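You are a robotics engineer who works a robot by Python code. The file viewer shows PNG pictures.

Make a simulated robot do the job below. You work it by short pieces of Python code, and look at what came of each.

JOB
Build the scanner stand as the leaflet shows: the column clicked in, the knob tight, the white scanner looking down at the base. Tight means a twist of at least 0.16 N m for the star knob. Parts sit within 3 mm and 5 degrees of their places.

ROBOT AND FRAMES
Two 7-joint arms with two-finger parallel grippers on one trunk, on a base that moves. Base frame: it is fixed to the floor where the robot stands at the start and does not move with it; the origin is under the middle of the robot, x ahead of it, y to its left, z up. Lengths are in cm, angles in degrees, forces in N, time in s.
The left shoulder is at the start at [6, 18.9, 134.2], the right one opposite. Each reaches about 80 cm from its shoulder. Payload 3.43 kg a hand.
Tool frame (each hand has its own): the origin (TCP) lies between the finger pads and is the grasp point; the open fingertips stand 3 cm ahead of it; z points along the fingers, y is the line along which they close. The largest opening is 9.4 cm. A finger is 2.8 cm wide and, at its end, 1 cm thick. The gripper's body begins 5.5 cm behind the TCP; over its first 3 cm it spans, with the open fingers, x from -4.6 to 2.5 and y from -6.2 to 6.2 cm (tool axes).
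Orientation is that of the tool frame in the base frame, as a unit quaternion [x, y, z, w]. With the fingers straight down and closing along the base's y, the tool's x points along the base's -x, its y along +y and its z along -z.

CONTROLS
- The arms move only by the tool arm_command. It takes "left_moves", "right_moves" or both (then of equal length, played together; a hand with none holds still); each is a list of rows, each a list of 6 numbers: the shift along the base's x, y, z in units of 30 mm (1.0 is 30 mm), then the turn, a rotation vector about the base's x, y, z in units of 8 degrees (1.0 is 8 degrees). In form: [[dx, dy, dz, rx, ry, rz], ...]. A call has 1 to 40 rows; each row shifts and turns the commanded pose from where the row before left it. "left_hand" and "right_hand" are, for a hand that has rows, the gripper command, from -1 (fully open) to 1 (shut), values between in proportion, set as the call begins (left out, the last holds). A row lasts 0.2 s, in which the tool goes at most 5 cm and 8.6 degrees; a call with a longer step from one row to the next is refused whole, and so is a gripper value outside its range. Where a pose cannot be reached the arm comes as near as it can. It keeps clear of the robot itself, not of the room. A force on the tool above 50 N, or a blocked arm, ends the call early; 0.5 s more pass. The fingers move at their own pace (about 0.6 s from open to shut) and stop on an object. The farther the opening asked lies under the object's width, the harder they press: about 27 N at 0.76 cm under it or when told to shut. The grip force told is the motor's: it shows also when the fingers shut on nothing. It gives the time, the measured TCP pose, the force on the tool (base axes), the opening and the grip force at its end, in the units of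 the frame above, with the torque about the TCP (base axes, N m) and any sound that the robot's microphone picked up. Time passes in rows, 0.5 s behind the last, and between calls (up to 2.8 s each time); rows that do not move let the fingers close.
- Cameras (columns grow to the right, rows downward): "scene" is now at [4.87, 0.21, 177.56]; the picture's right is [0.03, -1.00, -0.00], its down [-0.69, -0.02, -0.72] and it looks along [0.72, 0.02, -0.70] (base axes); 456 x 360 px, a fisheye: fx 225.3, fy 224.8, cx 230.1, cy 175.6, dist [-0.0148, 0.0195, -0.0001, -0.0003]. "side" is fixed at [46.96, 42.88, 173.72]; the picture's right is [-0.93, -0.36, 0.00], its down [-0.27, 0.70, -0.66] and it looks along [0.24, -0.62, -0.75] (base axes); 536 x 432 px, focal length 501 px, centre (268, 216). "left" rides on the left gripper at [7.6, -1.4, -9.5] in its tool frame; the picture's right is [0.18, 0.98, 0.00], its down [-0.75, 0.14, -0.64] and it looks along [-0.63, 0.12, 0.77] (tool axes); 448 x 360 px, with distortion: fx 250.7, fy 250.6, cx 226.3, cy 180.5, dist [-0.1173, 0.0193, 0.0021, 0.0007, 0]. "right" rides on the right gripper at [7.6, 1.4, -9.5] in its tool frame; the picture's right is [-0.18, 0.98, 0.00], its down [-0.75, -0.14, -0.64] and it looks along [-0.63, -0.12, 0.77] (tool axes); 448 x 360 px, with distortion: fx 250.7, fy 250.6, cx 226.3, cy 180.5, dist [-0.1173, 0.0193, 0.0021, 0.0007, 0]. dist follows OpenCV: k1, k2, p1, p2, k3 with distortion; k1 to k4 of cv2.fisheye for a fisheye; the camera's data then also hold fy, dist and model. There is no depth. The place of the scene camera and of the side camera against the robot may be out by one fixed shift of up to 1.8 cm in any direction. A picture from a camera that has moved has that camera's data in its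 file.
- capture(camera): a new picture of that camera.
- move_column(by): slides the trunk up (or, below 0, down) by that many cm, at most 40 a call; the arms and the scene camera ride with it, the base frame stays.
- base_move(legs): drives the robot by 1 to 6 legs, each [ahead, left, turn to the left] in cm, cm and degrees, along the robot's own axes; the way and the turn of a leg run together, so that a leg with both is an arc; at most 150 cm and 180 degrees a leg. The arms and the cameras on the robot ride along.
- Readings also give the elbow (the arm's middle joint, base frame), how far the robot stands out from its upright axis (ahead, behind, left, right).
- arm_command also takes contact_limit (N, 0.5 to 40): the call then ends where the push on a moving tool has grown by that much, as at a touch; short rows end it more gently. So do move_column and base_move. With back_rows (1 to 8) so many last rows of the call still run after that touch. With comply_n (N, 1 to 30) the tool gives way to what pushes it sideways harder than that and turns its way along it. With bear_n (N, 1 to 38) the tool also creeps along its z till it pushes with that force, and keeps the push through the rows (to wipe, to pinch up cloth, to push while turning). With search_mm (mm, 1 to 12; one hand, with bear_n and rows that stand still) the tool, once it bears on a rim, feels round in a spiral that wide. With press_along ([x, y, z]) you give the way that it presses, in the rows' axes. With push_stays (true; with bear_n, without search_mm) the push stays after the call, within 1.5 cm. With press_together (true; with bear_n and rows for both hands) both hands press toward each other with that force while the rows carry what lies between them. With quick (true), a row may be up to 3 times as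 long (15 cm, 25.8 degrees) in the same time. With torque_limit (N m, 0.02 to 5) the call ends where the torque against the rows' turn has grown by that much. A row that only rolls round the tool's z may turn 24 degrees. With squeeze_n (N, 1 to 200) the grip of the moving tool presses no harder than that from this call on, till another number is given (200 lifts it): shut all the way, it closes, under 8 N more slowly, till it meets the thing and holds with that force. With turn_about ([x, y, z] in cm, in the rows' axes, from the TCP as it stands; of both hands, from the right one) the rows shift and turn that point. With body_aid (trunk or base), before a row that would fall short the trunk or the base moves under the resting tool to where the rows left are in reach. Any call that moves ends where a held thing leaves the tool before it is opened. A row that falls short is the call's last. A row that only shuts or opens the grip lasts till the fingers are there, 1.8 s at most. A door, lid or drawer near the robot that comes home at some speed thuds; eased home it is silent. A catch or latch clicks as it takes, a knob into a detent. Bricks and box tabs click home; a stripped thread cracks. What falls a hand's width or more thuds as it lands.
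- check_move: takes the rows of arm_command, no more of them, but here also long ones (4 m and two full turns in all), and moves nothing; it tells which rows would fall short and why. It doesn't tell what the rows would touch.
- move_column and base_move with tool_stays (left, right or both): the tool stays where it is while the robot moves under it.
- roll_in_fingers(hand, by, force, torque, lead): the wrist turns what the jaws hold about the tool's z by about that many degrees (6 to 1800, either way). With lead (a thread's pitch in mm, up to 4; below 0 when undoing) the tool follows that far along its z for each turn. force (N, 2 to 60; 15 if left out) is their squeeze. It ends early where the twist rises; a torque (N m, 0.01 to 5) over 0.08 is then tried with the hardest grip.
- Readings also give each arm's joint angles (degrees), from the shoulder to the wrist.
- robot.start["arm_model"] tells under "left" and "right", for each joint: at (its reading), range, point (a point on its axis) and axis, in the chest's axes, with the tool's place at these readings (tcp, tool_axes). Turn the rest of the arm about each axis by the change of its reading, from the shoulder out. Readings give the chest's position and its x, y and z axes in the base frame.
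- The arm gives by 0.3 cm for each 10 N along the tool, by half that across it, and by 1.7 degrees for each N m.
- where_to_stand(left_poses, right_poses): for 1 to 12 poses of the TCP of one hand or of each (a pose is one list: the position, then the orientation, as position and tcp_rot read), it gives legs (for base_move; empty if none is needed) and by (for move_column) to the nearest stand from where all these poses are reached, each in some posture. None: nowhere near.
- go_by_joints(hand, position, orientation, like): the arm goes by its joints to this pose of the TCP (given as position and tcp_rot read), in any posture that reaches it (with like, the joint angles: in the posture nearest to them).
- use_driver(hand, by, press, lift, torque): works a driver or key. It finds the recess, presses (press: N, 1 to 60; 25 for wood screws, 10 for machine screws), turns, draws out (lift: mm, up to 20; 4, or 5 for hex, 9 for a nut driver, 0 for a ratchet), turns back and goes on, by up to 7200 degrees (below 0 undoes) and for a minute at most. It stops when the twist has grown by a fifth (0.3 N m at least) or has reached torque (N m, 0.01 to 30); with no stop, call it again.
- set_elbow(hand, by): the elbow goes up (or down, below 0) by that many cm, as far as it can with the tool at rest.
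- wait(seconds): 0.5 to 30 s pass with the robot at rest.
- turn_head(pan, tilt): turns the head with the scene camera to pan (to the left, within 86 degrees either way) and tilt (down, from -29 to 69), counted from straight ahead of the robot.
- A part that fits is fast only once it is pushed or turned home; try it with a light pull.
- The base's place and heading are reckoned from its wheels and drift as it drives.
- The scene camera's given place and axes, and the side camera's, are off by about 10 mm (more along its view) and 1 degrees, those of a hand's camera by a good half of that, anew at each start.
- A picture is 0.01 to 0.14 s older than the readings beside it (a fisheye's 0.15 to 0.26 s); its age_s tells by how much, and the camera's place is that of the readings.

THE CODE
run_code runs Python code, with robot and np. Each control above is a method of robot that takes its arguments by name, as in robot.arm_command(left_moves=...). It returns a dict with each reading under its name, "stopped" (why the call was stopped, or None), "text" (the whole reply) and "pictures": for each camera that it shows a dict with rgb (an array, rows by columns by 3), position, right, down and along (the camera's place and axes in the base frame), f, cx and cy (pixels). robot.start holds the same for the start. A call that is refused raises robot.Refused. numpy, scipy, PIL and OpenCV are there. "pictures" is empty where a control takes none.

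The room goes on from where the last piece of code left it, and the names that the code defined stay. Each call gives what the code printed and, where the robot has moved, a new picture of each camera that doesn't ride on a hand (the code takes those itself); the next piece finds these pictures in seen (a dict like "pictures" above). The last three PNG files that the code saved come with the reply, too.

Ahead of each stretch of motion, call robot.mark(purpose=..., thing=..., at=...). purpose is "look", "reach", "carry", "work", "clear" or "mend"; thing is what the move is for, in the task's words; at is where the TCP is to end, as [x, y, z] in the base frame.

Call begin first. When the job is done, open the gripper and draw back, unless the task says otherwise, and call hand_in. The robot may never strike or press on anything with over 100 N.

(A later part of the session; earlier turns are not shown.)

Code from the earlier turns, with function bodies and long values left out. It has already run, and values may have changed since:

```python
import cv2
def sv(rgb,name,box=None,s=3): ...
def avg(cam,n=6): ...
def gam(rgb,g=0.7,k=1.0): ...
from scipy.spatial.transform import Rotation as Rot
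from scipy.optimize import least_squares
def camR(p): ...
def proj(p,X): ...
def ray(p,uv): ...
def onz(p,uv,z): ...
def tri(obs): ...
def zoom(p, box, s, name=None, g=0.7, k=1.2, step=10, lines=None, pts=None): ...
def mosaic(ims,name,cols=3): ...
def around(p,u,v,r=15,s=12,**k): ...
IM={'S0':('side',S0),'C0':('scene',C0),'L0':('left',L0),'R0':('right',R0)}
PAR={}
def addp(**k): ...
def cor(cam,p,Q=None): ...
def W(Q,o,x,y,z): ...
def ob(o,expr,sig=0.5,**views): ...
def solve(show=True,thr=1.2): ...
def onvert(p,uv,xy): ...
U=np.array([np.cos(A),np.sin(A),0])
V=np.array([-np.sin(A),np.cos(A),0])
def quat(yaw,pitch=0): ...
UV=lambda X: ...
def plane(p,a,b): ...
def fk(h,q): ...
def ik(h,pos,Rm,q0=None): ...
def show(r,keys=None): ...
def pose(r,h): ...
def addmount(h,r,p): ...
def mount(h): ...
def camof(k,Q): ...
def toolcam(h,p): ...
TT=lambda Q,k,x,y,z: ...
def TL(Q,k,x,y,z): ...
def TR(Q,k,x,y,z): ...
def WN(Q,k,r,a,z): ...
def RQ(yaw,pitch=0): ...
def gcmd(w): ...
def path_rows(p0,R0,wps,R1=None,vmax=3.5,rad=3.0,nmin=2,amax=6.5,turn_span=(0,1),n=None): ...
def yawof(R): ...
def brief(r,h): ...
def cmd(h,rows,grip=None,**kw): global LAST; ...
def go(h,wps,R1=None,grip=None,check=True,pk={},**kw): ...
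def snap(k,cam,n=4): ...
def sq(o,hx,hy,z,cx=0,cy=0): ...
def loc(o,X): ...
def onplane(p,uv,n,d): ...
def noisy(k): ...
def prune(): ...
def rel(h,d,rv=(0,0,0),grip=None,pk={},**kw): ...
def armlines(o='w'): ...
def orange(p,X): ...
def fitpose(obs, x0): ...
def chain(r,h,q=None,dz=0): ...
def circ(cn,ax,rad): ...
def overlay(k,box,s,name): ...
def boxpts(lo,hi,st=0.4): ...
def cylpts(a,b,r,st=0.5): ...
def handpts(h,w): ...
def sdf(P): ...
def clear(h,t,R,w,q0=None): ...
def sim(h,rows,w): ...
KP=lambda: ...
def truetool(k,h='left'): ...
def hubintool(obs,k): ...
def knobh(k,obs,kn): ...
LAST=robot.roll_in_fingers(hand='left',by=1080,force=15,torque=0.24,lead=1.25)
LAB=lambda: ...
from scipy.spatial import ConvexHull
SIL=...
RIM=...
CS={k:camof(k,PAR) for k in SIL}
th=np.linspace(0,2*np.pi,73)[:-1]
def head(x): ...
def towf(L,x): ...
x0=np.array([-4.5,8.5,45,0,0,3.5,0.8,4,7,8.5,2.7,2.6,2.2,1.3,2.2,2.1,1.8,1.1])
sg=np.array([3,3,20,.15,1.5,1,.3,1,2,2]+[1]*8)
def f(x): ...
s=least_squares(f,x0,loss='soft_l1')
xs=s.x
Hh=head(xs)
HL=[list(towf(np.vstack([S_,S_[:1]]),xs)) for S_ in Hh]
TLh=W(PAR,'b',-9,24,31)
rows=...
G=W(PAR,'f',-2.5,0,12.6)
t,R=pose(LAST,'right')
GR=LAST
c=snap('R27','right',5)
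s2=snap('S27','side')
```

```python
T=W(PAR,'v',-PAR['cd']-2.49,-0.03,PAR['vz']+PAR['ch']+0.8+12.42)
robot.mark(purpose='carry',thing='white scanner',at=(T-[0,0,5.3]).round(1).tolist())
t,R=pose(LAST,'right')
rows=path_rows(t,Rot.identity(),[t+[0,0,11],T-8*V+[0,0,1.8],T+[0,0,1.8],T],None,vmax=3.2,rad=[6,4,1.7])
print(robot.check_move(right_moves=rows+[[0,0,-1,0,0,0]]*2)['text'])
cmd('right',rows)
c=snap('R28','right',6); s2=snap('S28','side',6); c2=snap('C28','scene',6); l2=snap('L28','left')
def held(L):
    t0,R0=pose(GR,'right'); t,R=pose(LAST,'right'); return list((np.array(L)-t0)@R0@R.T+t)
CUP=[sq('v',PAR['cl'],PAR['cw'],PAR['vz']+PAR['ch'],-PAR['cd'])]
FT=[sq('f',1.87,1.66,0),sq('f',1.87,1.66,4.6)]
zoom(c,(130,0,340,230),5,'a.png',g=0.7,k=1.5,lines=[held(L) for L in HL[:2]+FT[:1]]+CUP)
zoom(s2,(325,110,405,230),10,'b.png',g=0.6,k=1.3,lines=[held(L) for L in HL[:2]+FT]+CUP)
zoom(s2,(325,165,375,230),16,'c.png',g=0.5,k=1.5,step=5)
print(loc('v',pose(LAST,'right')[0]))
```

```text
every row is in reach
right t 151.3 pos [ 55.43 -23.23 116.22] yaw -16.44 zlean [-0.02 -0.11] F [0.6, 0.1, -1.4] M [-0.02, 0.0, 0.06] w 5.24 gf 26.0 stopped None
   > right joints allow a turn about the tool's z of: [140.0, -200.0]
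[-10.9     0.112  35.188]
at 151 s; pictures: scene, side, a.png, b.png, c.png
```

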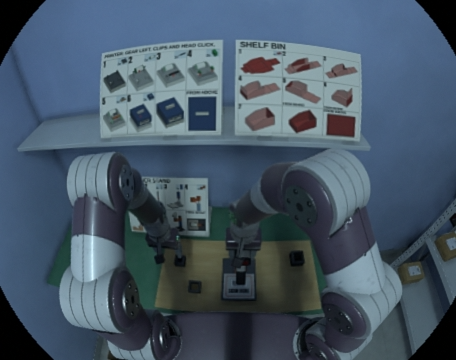

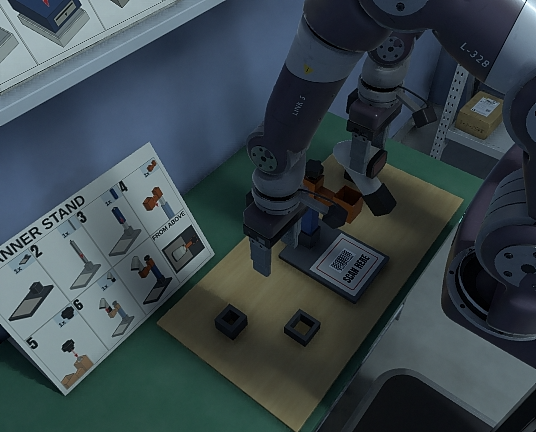

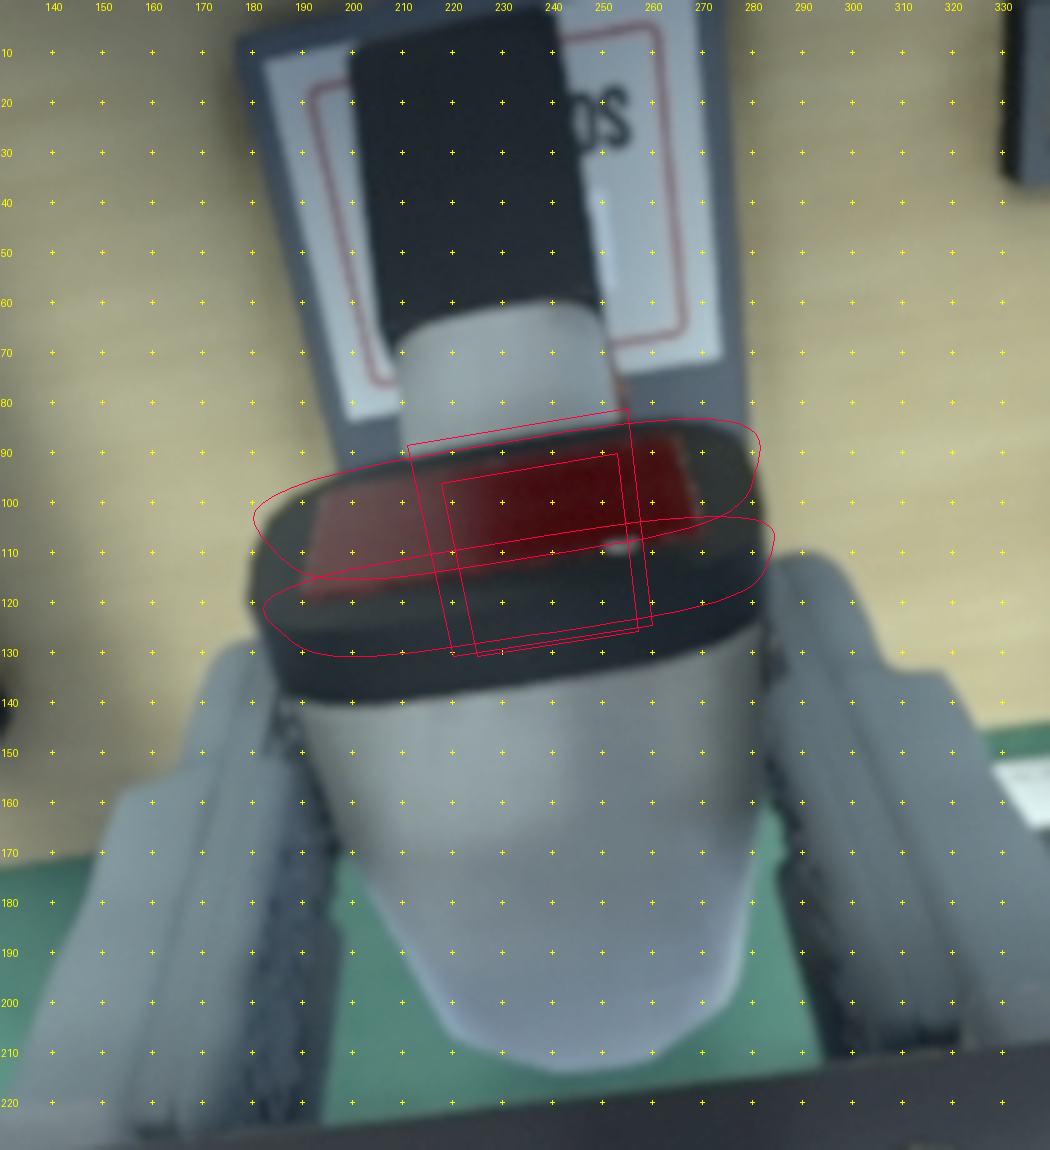

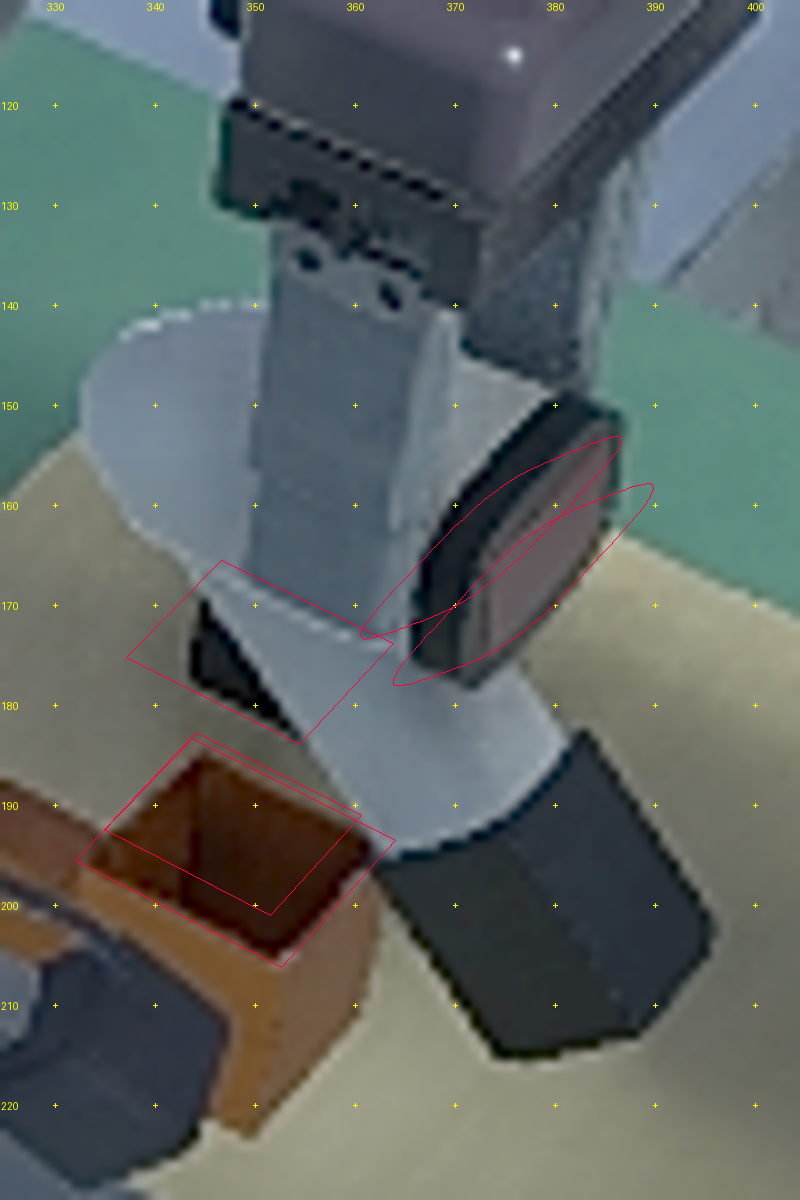

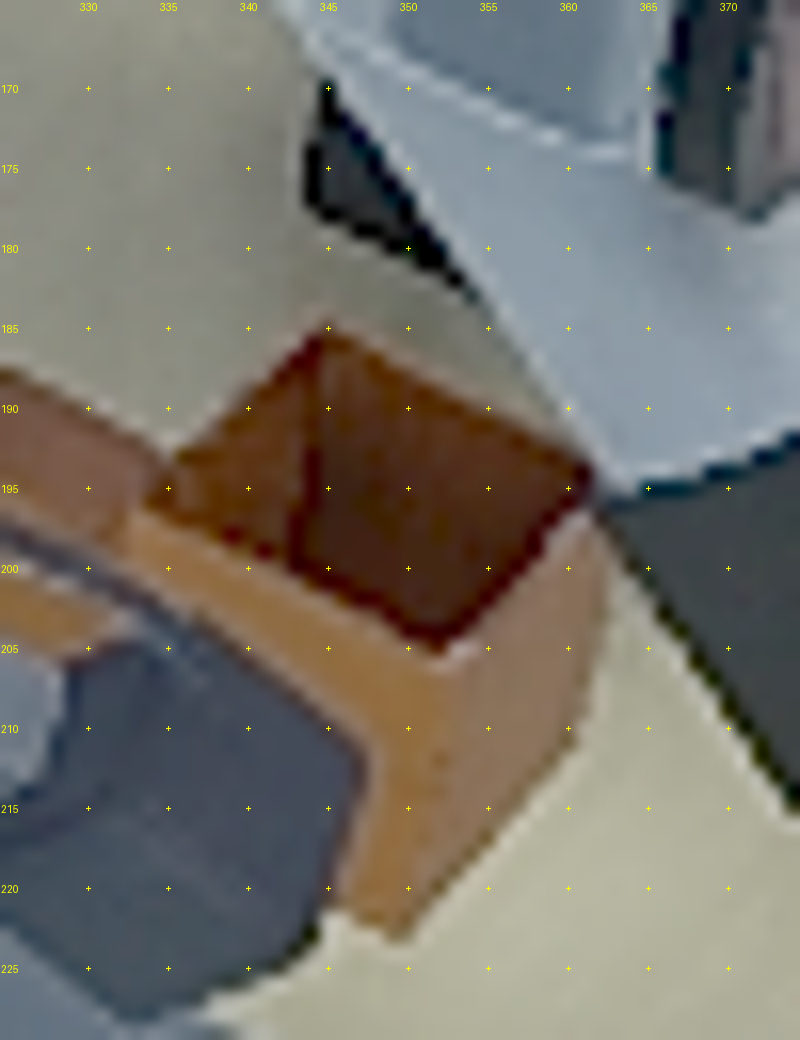

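```python
r=robot.wait(seconds=0.5); brief(r,'right'); LAST=r
c=snap('R29','right',6); s2=snap('S29','side',6); c2=snap('C29','scene',6)
g=lambda p,b:cv2.cvtColor(p['rgb'],cv2.COLOR_RGB2GRAY).astype(np.float32)[b[1]:b[3],b[0]:b[2]]
for b in [(200,40,264,104),(190,80,286,150),(195,170,291,220)]:
    A_,B_=g(IM['R28'][1],b),g(c,b); print(cv2.phaseCorrelate(A_,B_,cv2.createHanningWindow(A_.shape[::-1],cv2.CV_32F)))
zoom(c,(170,0,300,222),6,'a.png',g=0.6,k=1.7)
zoom(s2,(328,135,402,222),14,'b.png',g=0.55,k=1.5,step=5)
zoom(c2,(215,235,265,305),14,'c.png',g=0.55,k=1.5,step=5)
```

```text
right t 151.8 pos [ 55.44 -23.21 116.24] yaw -16.44 zlean [-0.02 -0.11] F [0.7, 0.8, -1.5] M [-0.06, 0.01, 0.0] w 5.24 gf 26.3 stopped None
   > left_mean force: [0.1, 0.25, -0.29]
   > right_mean force: [0.23, 0.2, -1.86]
((-0.005903901273747181, -0.051959434787860914), 0.8999026464298368)
((0.16602004703135265, 0.06335372722068655), 0.8742758521327266)
((-0.004548454114633671, 0.12346766057672198), 1.0858527334531147)
at 152 s; pictures: scene, side, a.png, b.png, c.png
```

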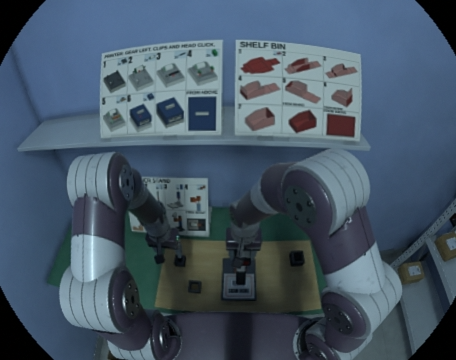

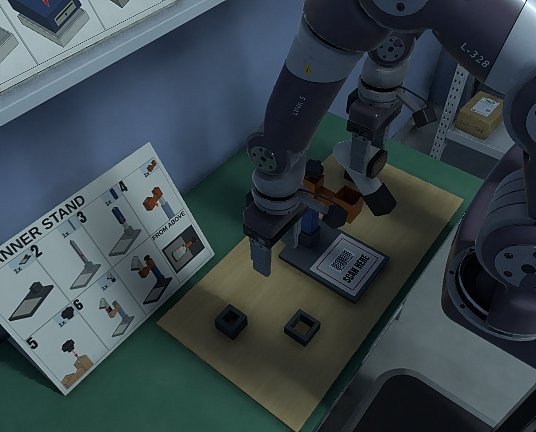

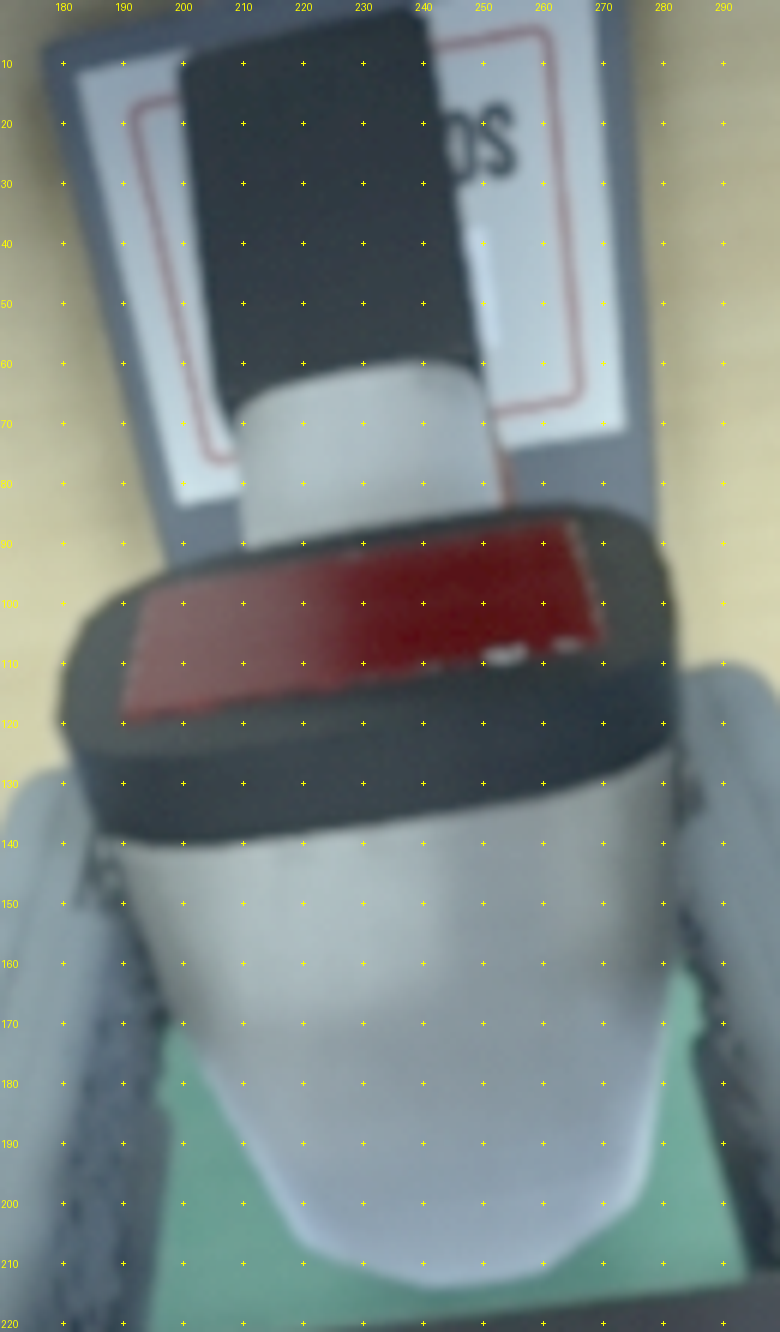

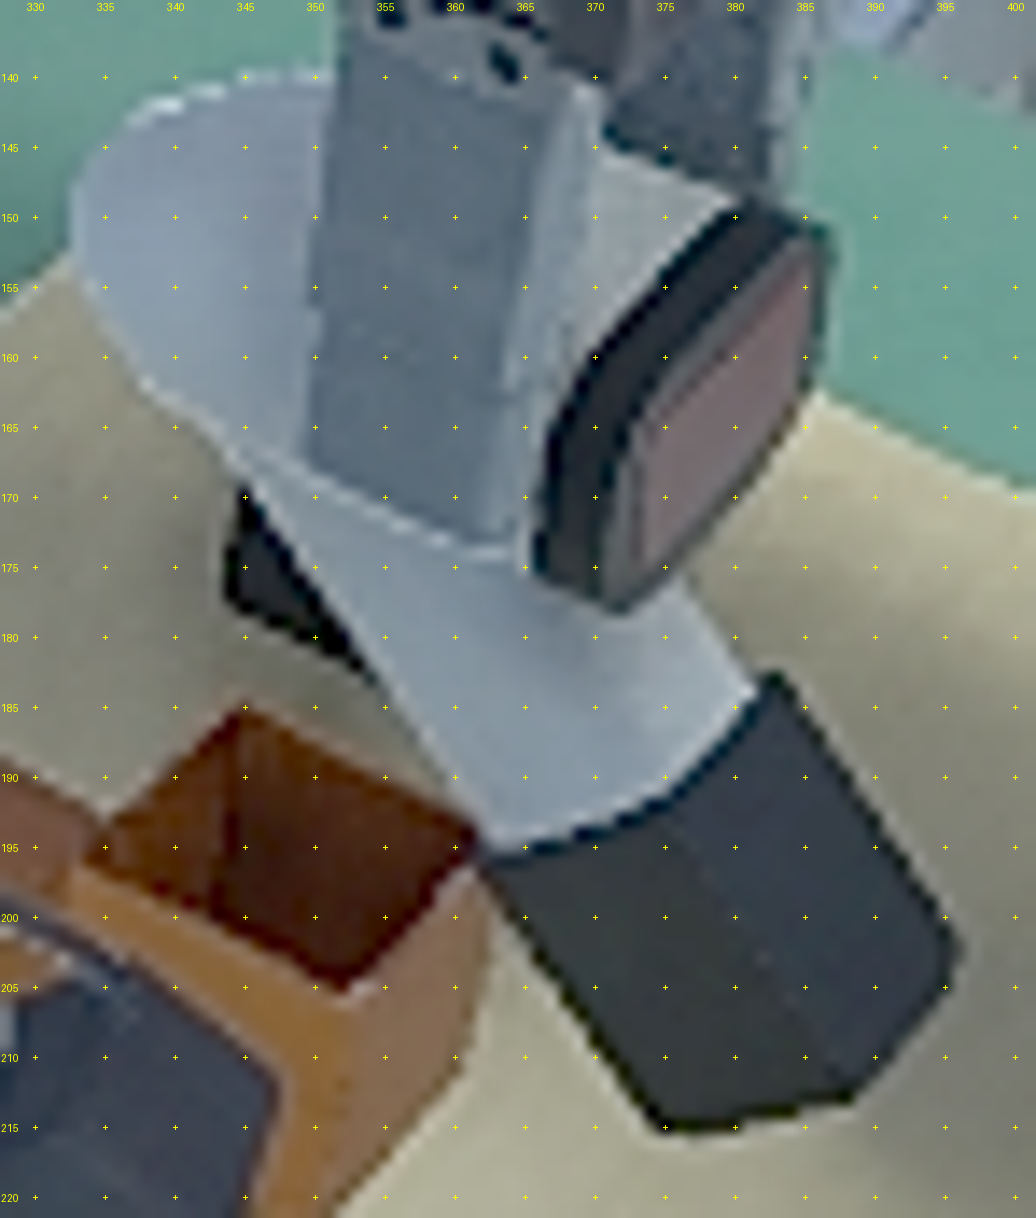

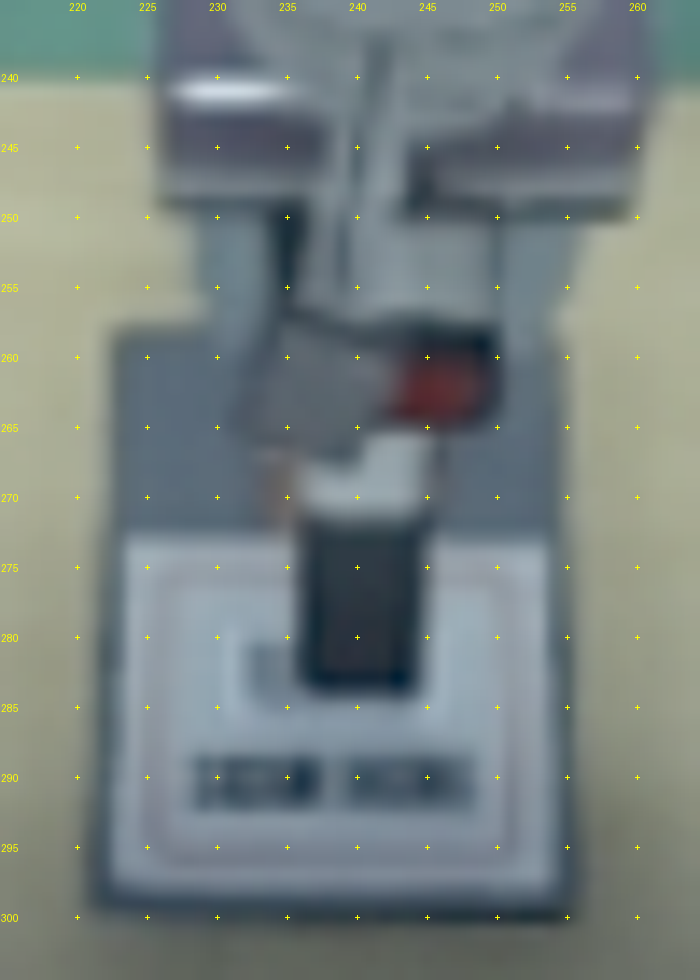

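```python
for k in ('R26','R27','R29'): noisy(k)
ob('b','l1,-lw,tb',0.4,R29=(182.3,11.7)); ob('b','l0,-lw,tb',0.4,R29=(198.8,83.8)); ob('b','l0,lw,tb',0.4,R29=(274,71.3))
ob('m','md,-mw,0',R26=(188.2,171.6)); ob('b','p0,-pw,tb',1.0,R26=(403.5,77)); ob('f','-fl,-fw,0',R27=(200.7,85.2)); ob('f','-fl,fw,0',R27=(266,73.8))
ob(TR,'tx,-ty+0.6,tz',0.7,S26=(392.5,125.4)); ob(TR,'-tx,-ty+0.6,tz',0.7,S26=(382.4,121))
prune(); solve(False); print({k:round(PAR[k],2) for k in 'fx fy fa z0 bx by vx vy va vz'.split()})
def foot(y):
    a,b,hf,cz,cw_=y[:5]
    return np.array([[sa*(a-d),sb*(b-d),z] for z,d in [(0,cw_),(cz,0),(hf,0)] for sa,sb in [(1,1),(1,-1),(-1,-1),(-1,1)]])
def window(x,y):
    ph=np.radians(x[2]); ax=np.array([np.cos(ph),0,np.sin(ph)]); up=np.array([-np.sin(ph),0,np.cos(ph)])
    return np.array([np.array([x[0],sb*y[5],x[1]])+sa*y[6]*up-y[7]*ax for sa,sb in [(-1,-1),(-1,1),(1,1),(1,-1)]])
def place(L,p):
    # p: foot's bottom centre in the arm's frame, then yaw, pitch, roll
    L=Rot.from_euler('ZYX',p[3:6],degrees=True).apply(L)+p[:3]
    return Rot.from_euler('z',PAR['va'],degrees=True).apply(L)+[PAR['vx'],PAR['vy'],PAR['z0']]
def hd(cm,X,uv):
    eq=ConvexHull(proj(cm,X)).equations; return list((np.array(uv)@eq[:,:2].T+eq[:,2]).max(1))
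def resid(D,x,y,tw):
    Hh=head(x); F=foot(y); r=[]
    for k,d in D.items():
        cm=CS[k]
        if 'sil' in d: r+=hd(cm,tw(Hh.reshape(-1,3)),d['sil'])
        if 'rim' in d: r+=hd(cm,tw(Hh[1]),d['rim'])
        if 'foot' in d: r+=[1.4*v for v in hd(cm,tw(F),d['foot'])]
        if 'win' in d: r+=list((proj(cm,tw(window(x,y)))-np.array(d['win'])).ravel())
        for i,uv in d.get('fp',[]): r+=list(0.7*(proj(cm,tw(F[i:i+1]))[0]-uv))
    return r
D0={k:dict(sil=SIL[k],rim=RIM[k]) for k in SIL}
D0['R26']=dict(sil=[(194.7,72),(195.3,85),(200,114),(211,154),(231,184.5),(259.5,180.5),(271,152),(271.3,115),(267.8,78),(264,60),(255,56.8),(225,60.8),(203,66)],rim=[(198,83),(210,78),(235,73),(257,70.2),(265,74)])
D0['R27']=dict(sil=[(179.5,104),(181,120),(187,152),(195,187),(204,222),(287.5,210),(287.5,170),(281.5,104),(277.5,86),(188,97.7)],rim=[(184,120),(195,115),(230,108.5),(270,102.4),(279.5,106)])
D1={'R29':dict(sil=[(183,102),(179,118),(181,127),(186,138),(193,155),(202,176),(220,206.5),(230,211.5),(243,214.2),(260,211.3),(276,199.5),(280,175),(282.5,125),(282.5,105),(278,88),(265,83.5),(240,86),(210,91.5),(193,95.5)],
 rim=[(188,138.8),(200,140.3),(230,137),(260,132.3),(275,127.5),(281,123.5)],win=[(193.7,97.5),(265.3,86),(270.3,106.3),(189.3,120.3)],
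 foot=[(199.3,12),(201.3,30),(205.5,62),(202,7.3),(220,4),(237,1),(241.3,5),(245.2,30),(249.3,56)],fp=[(10,(206.2,66)),(11,(249.7,58.5))]),
 'S29':dict(sil=[(332.5,150),(333.5,146),(338,142),(345,139.7),(371,145),(381,148.3),(387,151),(386,162),(380,170.5),(372,178.5),(366,175.5),(358,173),(350,169.5),(338,162.3),(333.5,155.5)],
 rim=[(380,149),(374.5,154.3),(369,160.5),(366,167),(365.5,173)],win=[(384.3,162.5),(373.3,175.3),(373.7,165),(385.2,152.3)],
 foot=[(361.5,197),(367,205.3),(374.3,215.3),(381,214.8),(388.5,213.3),(392,209.3),(395.3,205),(396.4,201.7),(390,192),(383.3,182.3)],fp=[(8,(360.7,195.7)),(11,(375,191.5)),(10,(383,182))])}
CS={k:camof(k,PAR) for k in list(D0)+list(D1)}
y0=np.array([1.87,1.66,4.6,0.3,0.2,2.2,1.3,0.05]); sy=np.array([.2,.2,.4,.15,.1,.5,.5,.1])
def f(z):
    x,y,p=z[:18],z[18:26],z[26:]
    return np.r_[np.array(resid(D0,x,y,lambda L:towf(L,x))+resid(D1,x,y,lambda L:place(L,p)))/0.5,(x-x0)/sg,(y-y0)/sy]
s=least_squares(f,np.r_[xs,y0,-16,0,23,0,35,0],loss='soft_l1'); xs,ys,ps=s.x[:18],s.x[18:26],s.x[26:]
print(xs,ys,ps,np.sqrt(np.diag(np.linalg.inv(s.jac.T@s.jac)))[26:],np.sqrt(np.mean(s.fun**2)),sep='\n')
def scl(tw):
    F=foot(ys); return [list(tw(np.vstack([S_,S_[:1]]))) for S_ in list(head(xs))+[F[:4],F[4:8],F[8:],window(xs,ys)]]+[list(tw(F[[i,i+4,i+8]])) for i in range(4)]
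mosaic([zoom(CS['R29'],(170,0,300,222),5,g=0.6,k=1.7,lines=scl(lambda L:place(L,ps))),zoom(CS['S29'],(328,135,402,222),12,g=0.55,k=1.5,lines=scl(lambda L:place(L,ps)))],'a.png',2)
```

```text
res L0 b p1,pw,tb [-1.4  1. ]
  res L1 k -kw,-kw,kh [-1.1 -1.3]
  res LT  -tx,-ty,tz [-0.3  2.6]
  res L2  nr,60,nh [0.9 1.8]
  res L10 o -oi,oi,oh [ 0.5 -1.2]
  res L17 b so,-so,tb [-0.4 -2.7]
  res R26 b p0,-pw,tb [1.3 0.4]
rms 0.6362986888273475
{'fx': np.float64(60.05), 'fy': np.float64(-52.91), 'fa': np.float64(-16.46), 'z0': np.float64(81.03), 'bx': np.float64(65.85), 'by': np.float64(-26.45), 'vx': np.float64(65.86), 'vy': np.float64(-26.42), 'va': np.float64(-16.46), 'vz': np.float64(17.04)}
[-4.752  8.991 42.428 -0.004  0.554  3.58   1.027  3.936  6.918  8.845  2.8    2.648  2.27   1.322  1.882  1.654  1.832  0.789]
[1.82  1.522 5.039 0.34  0.405 2.092 1.248 0.01 ]
[-16.777   0.18   22.971   0.813  46.71    0.762]
[0.059 0.018 0.04  0.406 0.373 0.286]
1.354037561471108
at 152 s; pictures: a.png
```

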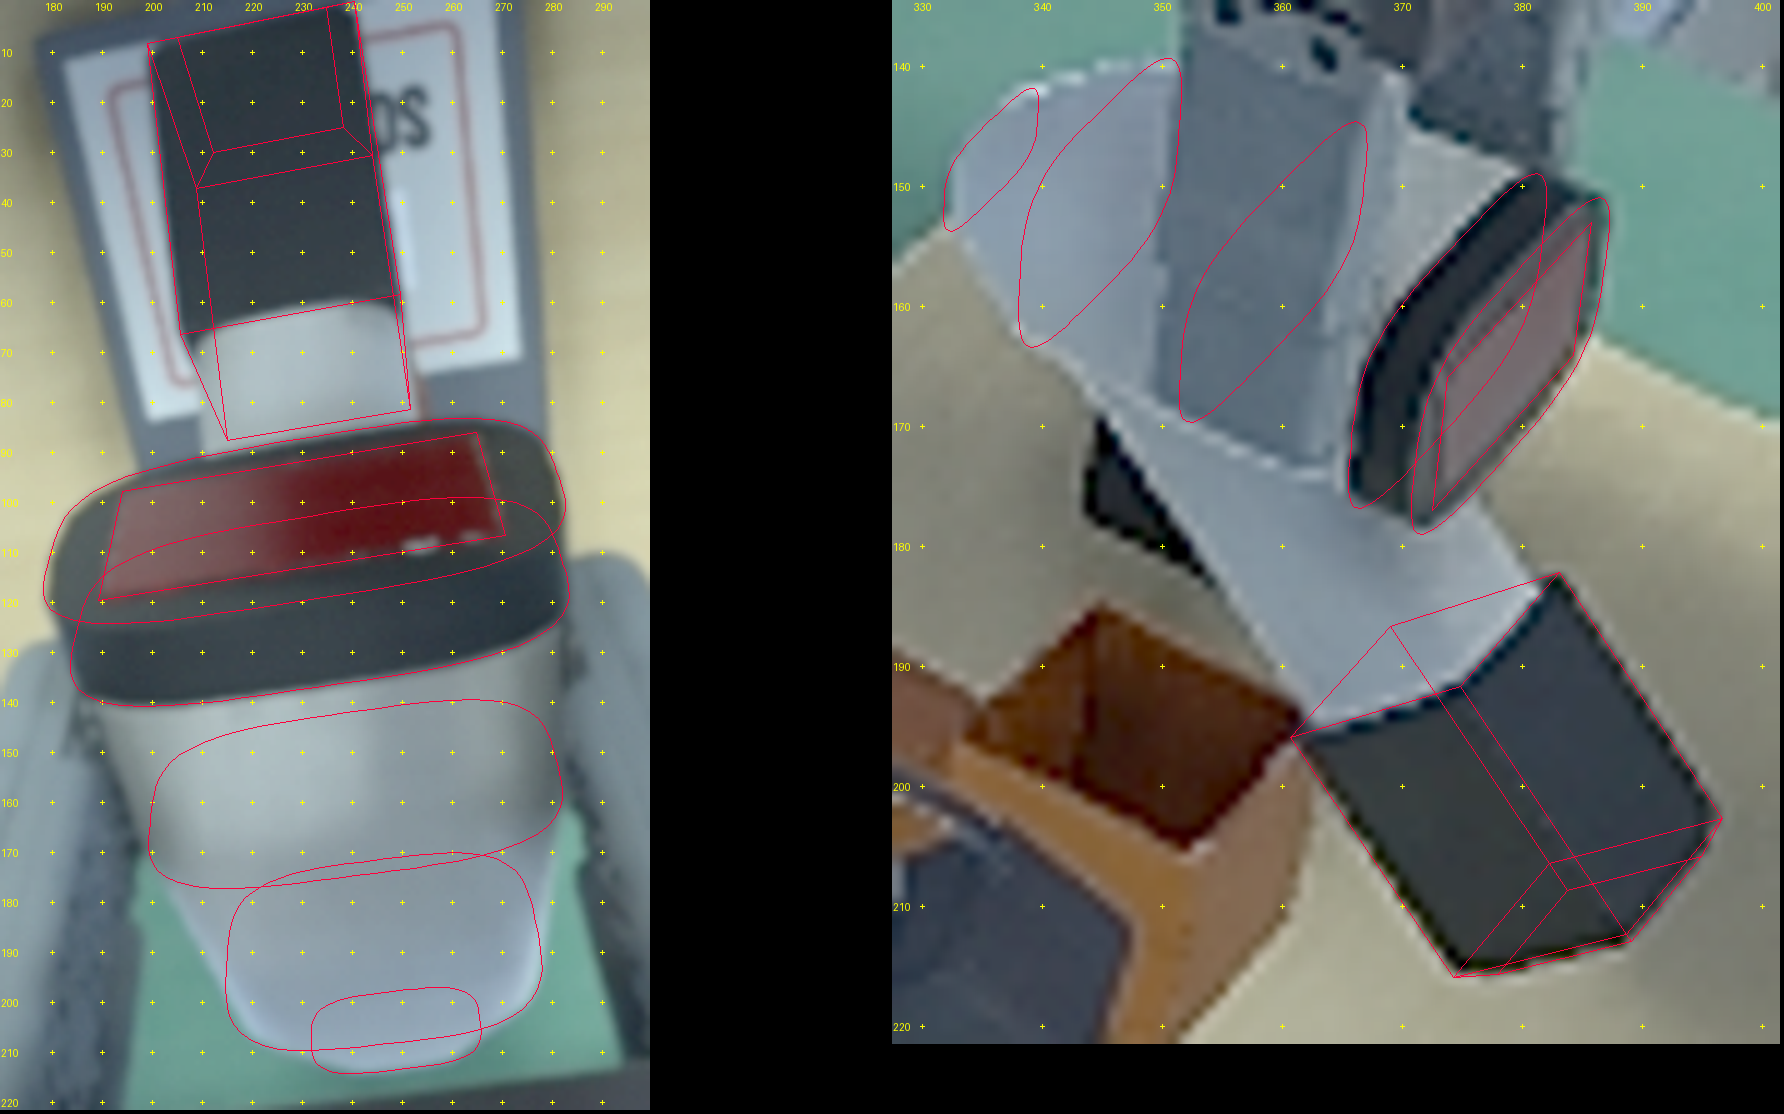

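```python
def target_from(ps,goal,r=None):
    t,R=pose(r or LAST,'right'); Zv=Rot.from_euler('z',PAR['va'],degrees=True); Rs=Zv*Rot.from_euler('ZYX',ps[3:6],degrees=True); p=W(PAR,'v',*ps[:3])
    dR=Zv*Rs.inv(); return W(PAR,'v',*goal)+dR.apply(t-p),dR
T,dR=target_from(ps,(-PAR['cd'],0,23.0)); print(T,loc('v',T),dR.as_rotvec(degrees=True))
t,R=pose(LAST,'right')
rows=path_rows(t,Rot.identity(),[t+[0,0,2.2]-0.4*U,T+[0,0,1.7],T],dR,vmax=2,rad=1.2,amax=5,turn_span=(0.0,0.85))
ck=robot.check_move(right_moves=rows+[[0,0,-1,0,0,0]]*2); print(len(rows),ck['text'])
Rn=(dR*Rot.from_matrix(R)); q=Rn.as_quat().tolist()
print(robot.where_to_stand(right_poses=[T.tolist()+q,(T-[0,0,6]).tolist()+q,(T-[0,0,6]-7*Rn.as_matrix()[:,2]).tolist()+q])['text'])
print(LAST['right_joint angles'])
for back in (0,6,12,18):
    for dz in (0,-6): print(back,dz,clear('right',T+back*U+[0,0,dz],Rn.as_matrix(),5.3)[1:])
```

```text
[ 53.052 -22.603 116.698] [-13.364   0.036  35.668] [-13.608 -44.689  -0.457]
13 right hand would fall short: row 15 (row 15: the arm would meet the robot's body; short by 2.4 cm and 0.0 degrees; the last pose is in reach with the trunk moved by -5.0 cm; with body_aid the robot looks for a place from which the rows are in reach)
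legs: []
by: -10.0
[-31.7, 18.2, 22.4, 110.8, -0.2, 28.5, 31.3]
0 0 (array([-57.,  18.,  28., 136.,  56., -48.,   2.]), np.float64(0.0))
0 -6 (array([-57.,  26.,  39., 126.,  50., -53.,  11.]), np.float64(0.0))
6 0 (array([ -45.,  -16.,   76.,   96., -111.,   34.,  149.]), np.float64(0.0))
6 -6 (array([-45.,  28.,  36., 120.,  43., -49.,   3.]), np.float64(0.0))
12 0 (array([ -37.,  -16.,   87.,   76., -103.,   27.,  132.]), np.float64(0.0))
12 -6 (array([ -37.,   -6.,   93.,   66., -115.,   29.,  146.]), np.float64(0.0))
18 0 (array([-31.,  -9.,  93.,  53., -87.,  22., 110.]), np.float64(0.0))
18 -6 (array([ -31.,    3.,   93.,   49., -107.,   23.,  131.]), np.float64(0.0))
at 152 s; pictures: scene, side
```

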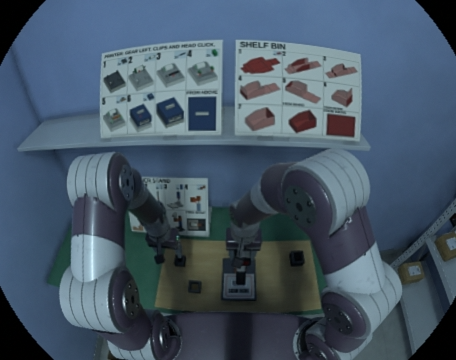

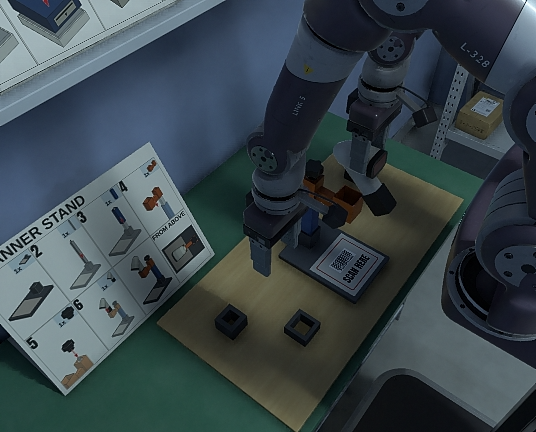

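```python
zt=Rn.as_matrix()[:,2]
tail=[[0,0,-1,0,0,0]]*2+[[0,0,-.4,0,0,0]]+[list(-zt)+[0,0,0]]*3
for nm,d in [('trunk-10',np.array([0,0,10.])),('trunk-14',np.array([0,0,14.])),('back8',8*U),('back12',12*U),('back16',16*U)]:
    print(nm,robot.check_move(right_moves=[list(d/12)+[0,0,0]]*4+rows+tail)['text'])
```

```text
trunk-10 right hand would fall short: row 21, 22, 23 (row 21: the arm would meet the robot's body; short by 1.7 cm and 0.0 degrees; another posture of the arm reaches the last pose; with body_aid the robot looks for a place from which the rows are in reach)
trunk-14 every row is in reach
back8 every row is in reach
back12 every row is in reach
back16 every row is in reach
at 152 s; pictures: scene, side
```

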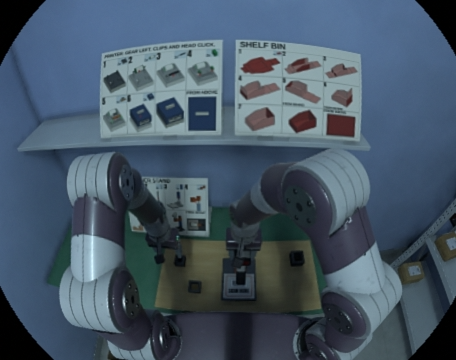

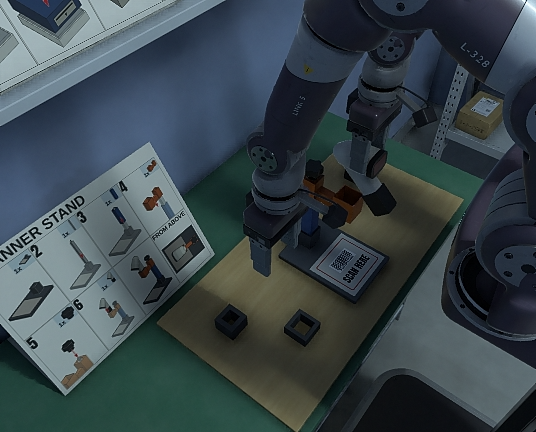

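```python
robot.mark(purpose='mend',thing='white scanner',at=T.round(1).tolist())
LAST=robot.base_move(legs=[[-11,0,0]],tool_stays='both'); brief(LAST,'right'); print(LAST['robot x, y, heading'])
c=snap('R30','right',4); s2=snap('S30','side',4)
for b in [(200,40,264,104),(190,80,286,150),(195,170,291,220)]:
    A_,B_=g(IM['R29'][1],b),g(c,b); print(cv2.phaseCorrelate(A_,B_,cv2.createHanningWindow(A_.shape[::-1],cv2.CV_32F)))
mosaic([zoom(c,(170,0,300,222),5,g=0.6,k=1.7,lines=LAB()),zoom(s2,(328,135,402,222),12,g=0.55,k=1.5,lines=scl(lambda L:place(L,ps)))],'a.png',2)
```

```text
right t 154.6 pos [ 55.09 -23.29 116.28] yaw -16.44 zlean [-0.02 -0.11] F [-0.2, 0.1, -1.1] M [0.0, -0.03, 0.0] w 5.24 gf 26.0 stopped None
[11.4, -8.87, -16.9]
((-0.008914934716834466, 0.37584736403825403), 0.7979796356521547)
((-0.41175668678386046, 0.1018119435575855), 0.6721251353069588)
((0.027465916860762718, 0.18582152591766388), 0.9985815809170405)
at 155 s; pictures: scene, side, a.png
```

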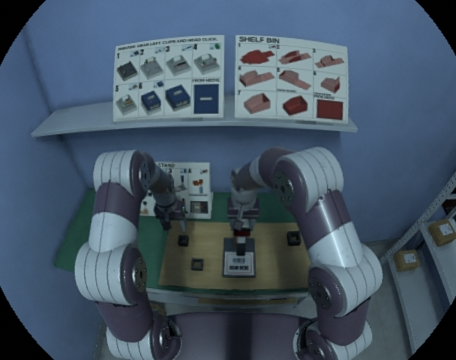

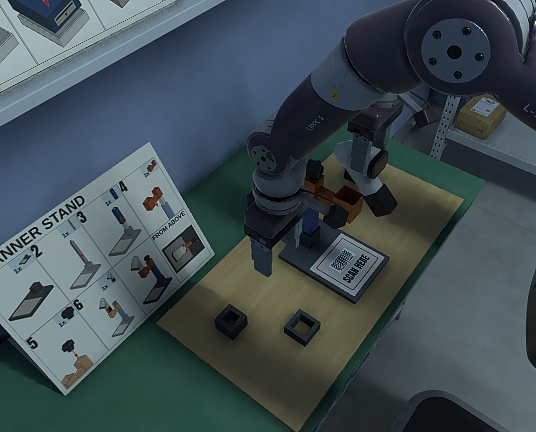

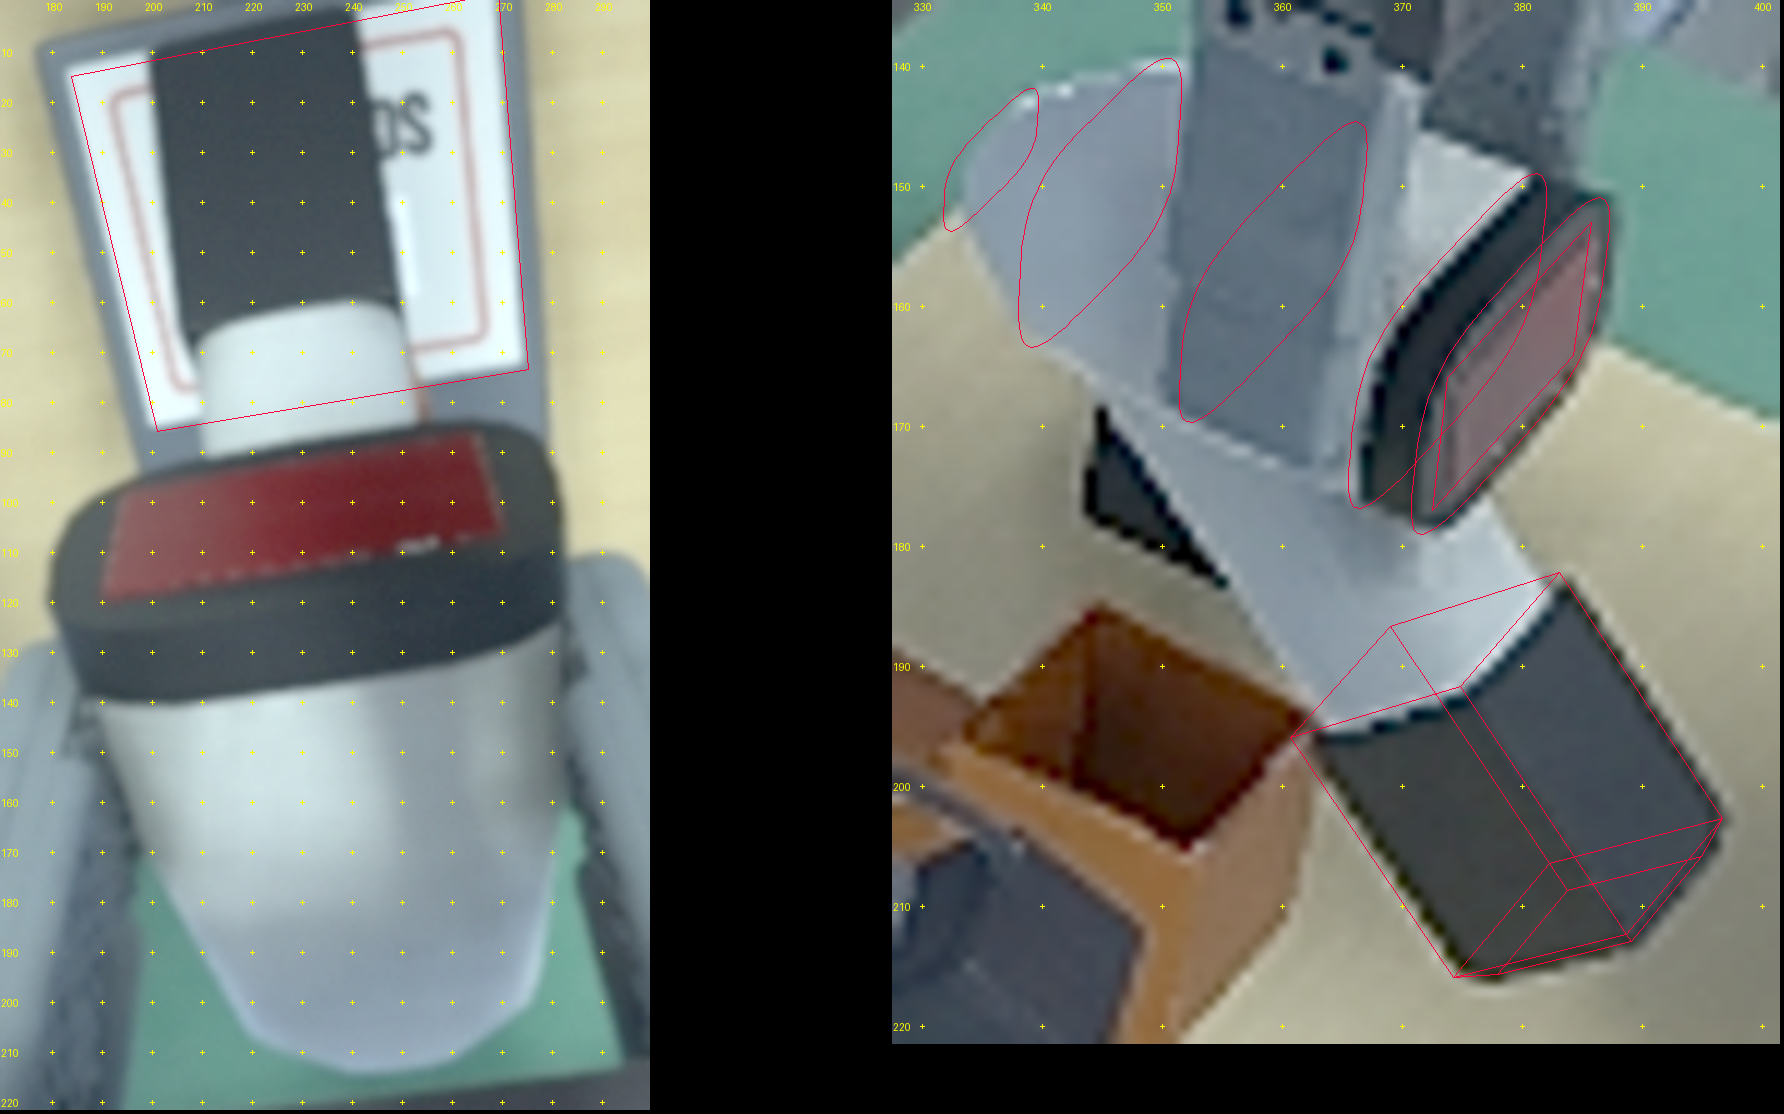

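```python
ODO=0.13*U+0.15*V
t,R=pose(LAST,'right'); Tc=T-ODO
rows=path_rows(t,Rot.identity(),[t+[0,0,2.4]-0.3*U,Tc+[0,0,1.9],Tc],dR,vmax=2,rad=1.2,amax=5,turn_span=(0.0,0.8))
print(robot.check_move(right_moves=rows+tail)['text'])
cmd('right',rows)
c=snap('R31','right',6); s2=snap('S31','side',6); c2=snap('C31','scene',4)
for b in [(200,40,264,104),(190,80,286,150),(195,170,291,220)]:
    A_,B_=g(IM['R29'][1],b),g(c,b); print(cv2.phaseCorrelate(A_,B_,cv2.createHanningWindow(A_.shape[::-1],cv2.CV_32F)))
pg=np.array([-PAR['cd'],0,23,0,0,0])
zoom(c,(120,0,350,230),5,'a.png',g=0.7,k=1.3,lines=CUP)
zoom(s2,(320,105,410,228),10,'b.png',g=0.55,k=1.5,lines=scl(lambda L:place(L,pg)))
zoom(s2,(325,155,380,228),16,'c.png',g=0.5,k=1.5,step=5)
```

```text
every row is in reach
right t 158.3 pos [ 52.91 -22.84 116.78] yaw -16.93 zlean [ 39.86 -12.37] F [-0.2, 0.5, -1.0] M [0.04, 0.04, -0.01] w 5.24 gf 26.1 stopped None
   > right joints allow a turn about the tool's z of: [40.0, -340.0]
((0.13075930411485004, -0.31082992286021494), 0.5358843798749149)
((0.16595380804233173, 0.42772073845252123), 0.3270391998467622)
((-0.3273763917457302, -0.33700411689699905), 0.792028923034668)
at 158 s; pictures: scene, side, a.png, b.png, c.png
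```

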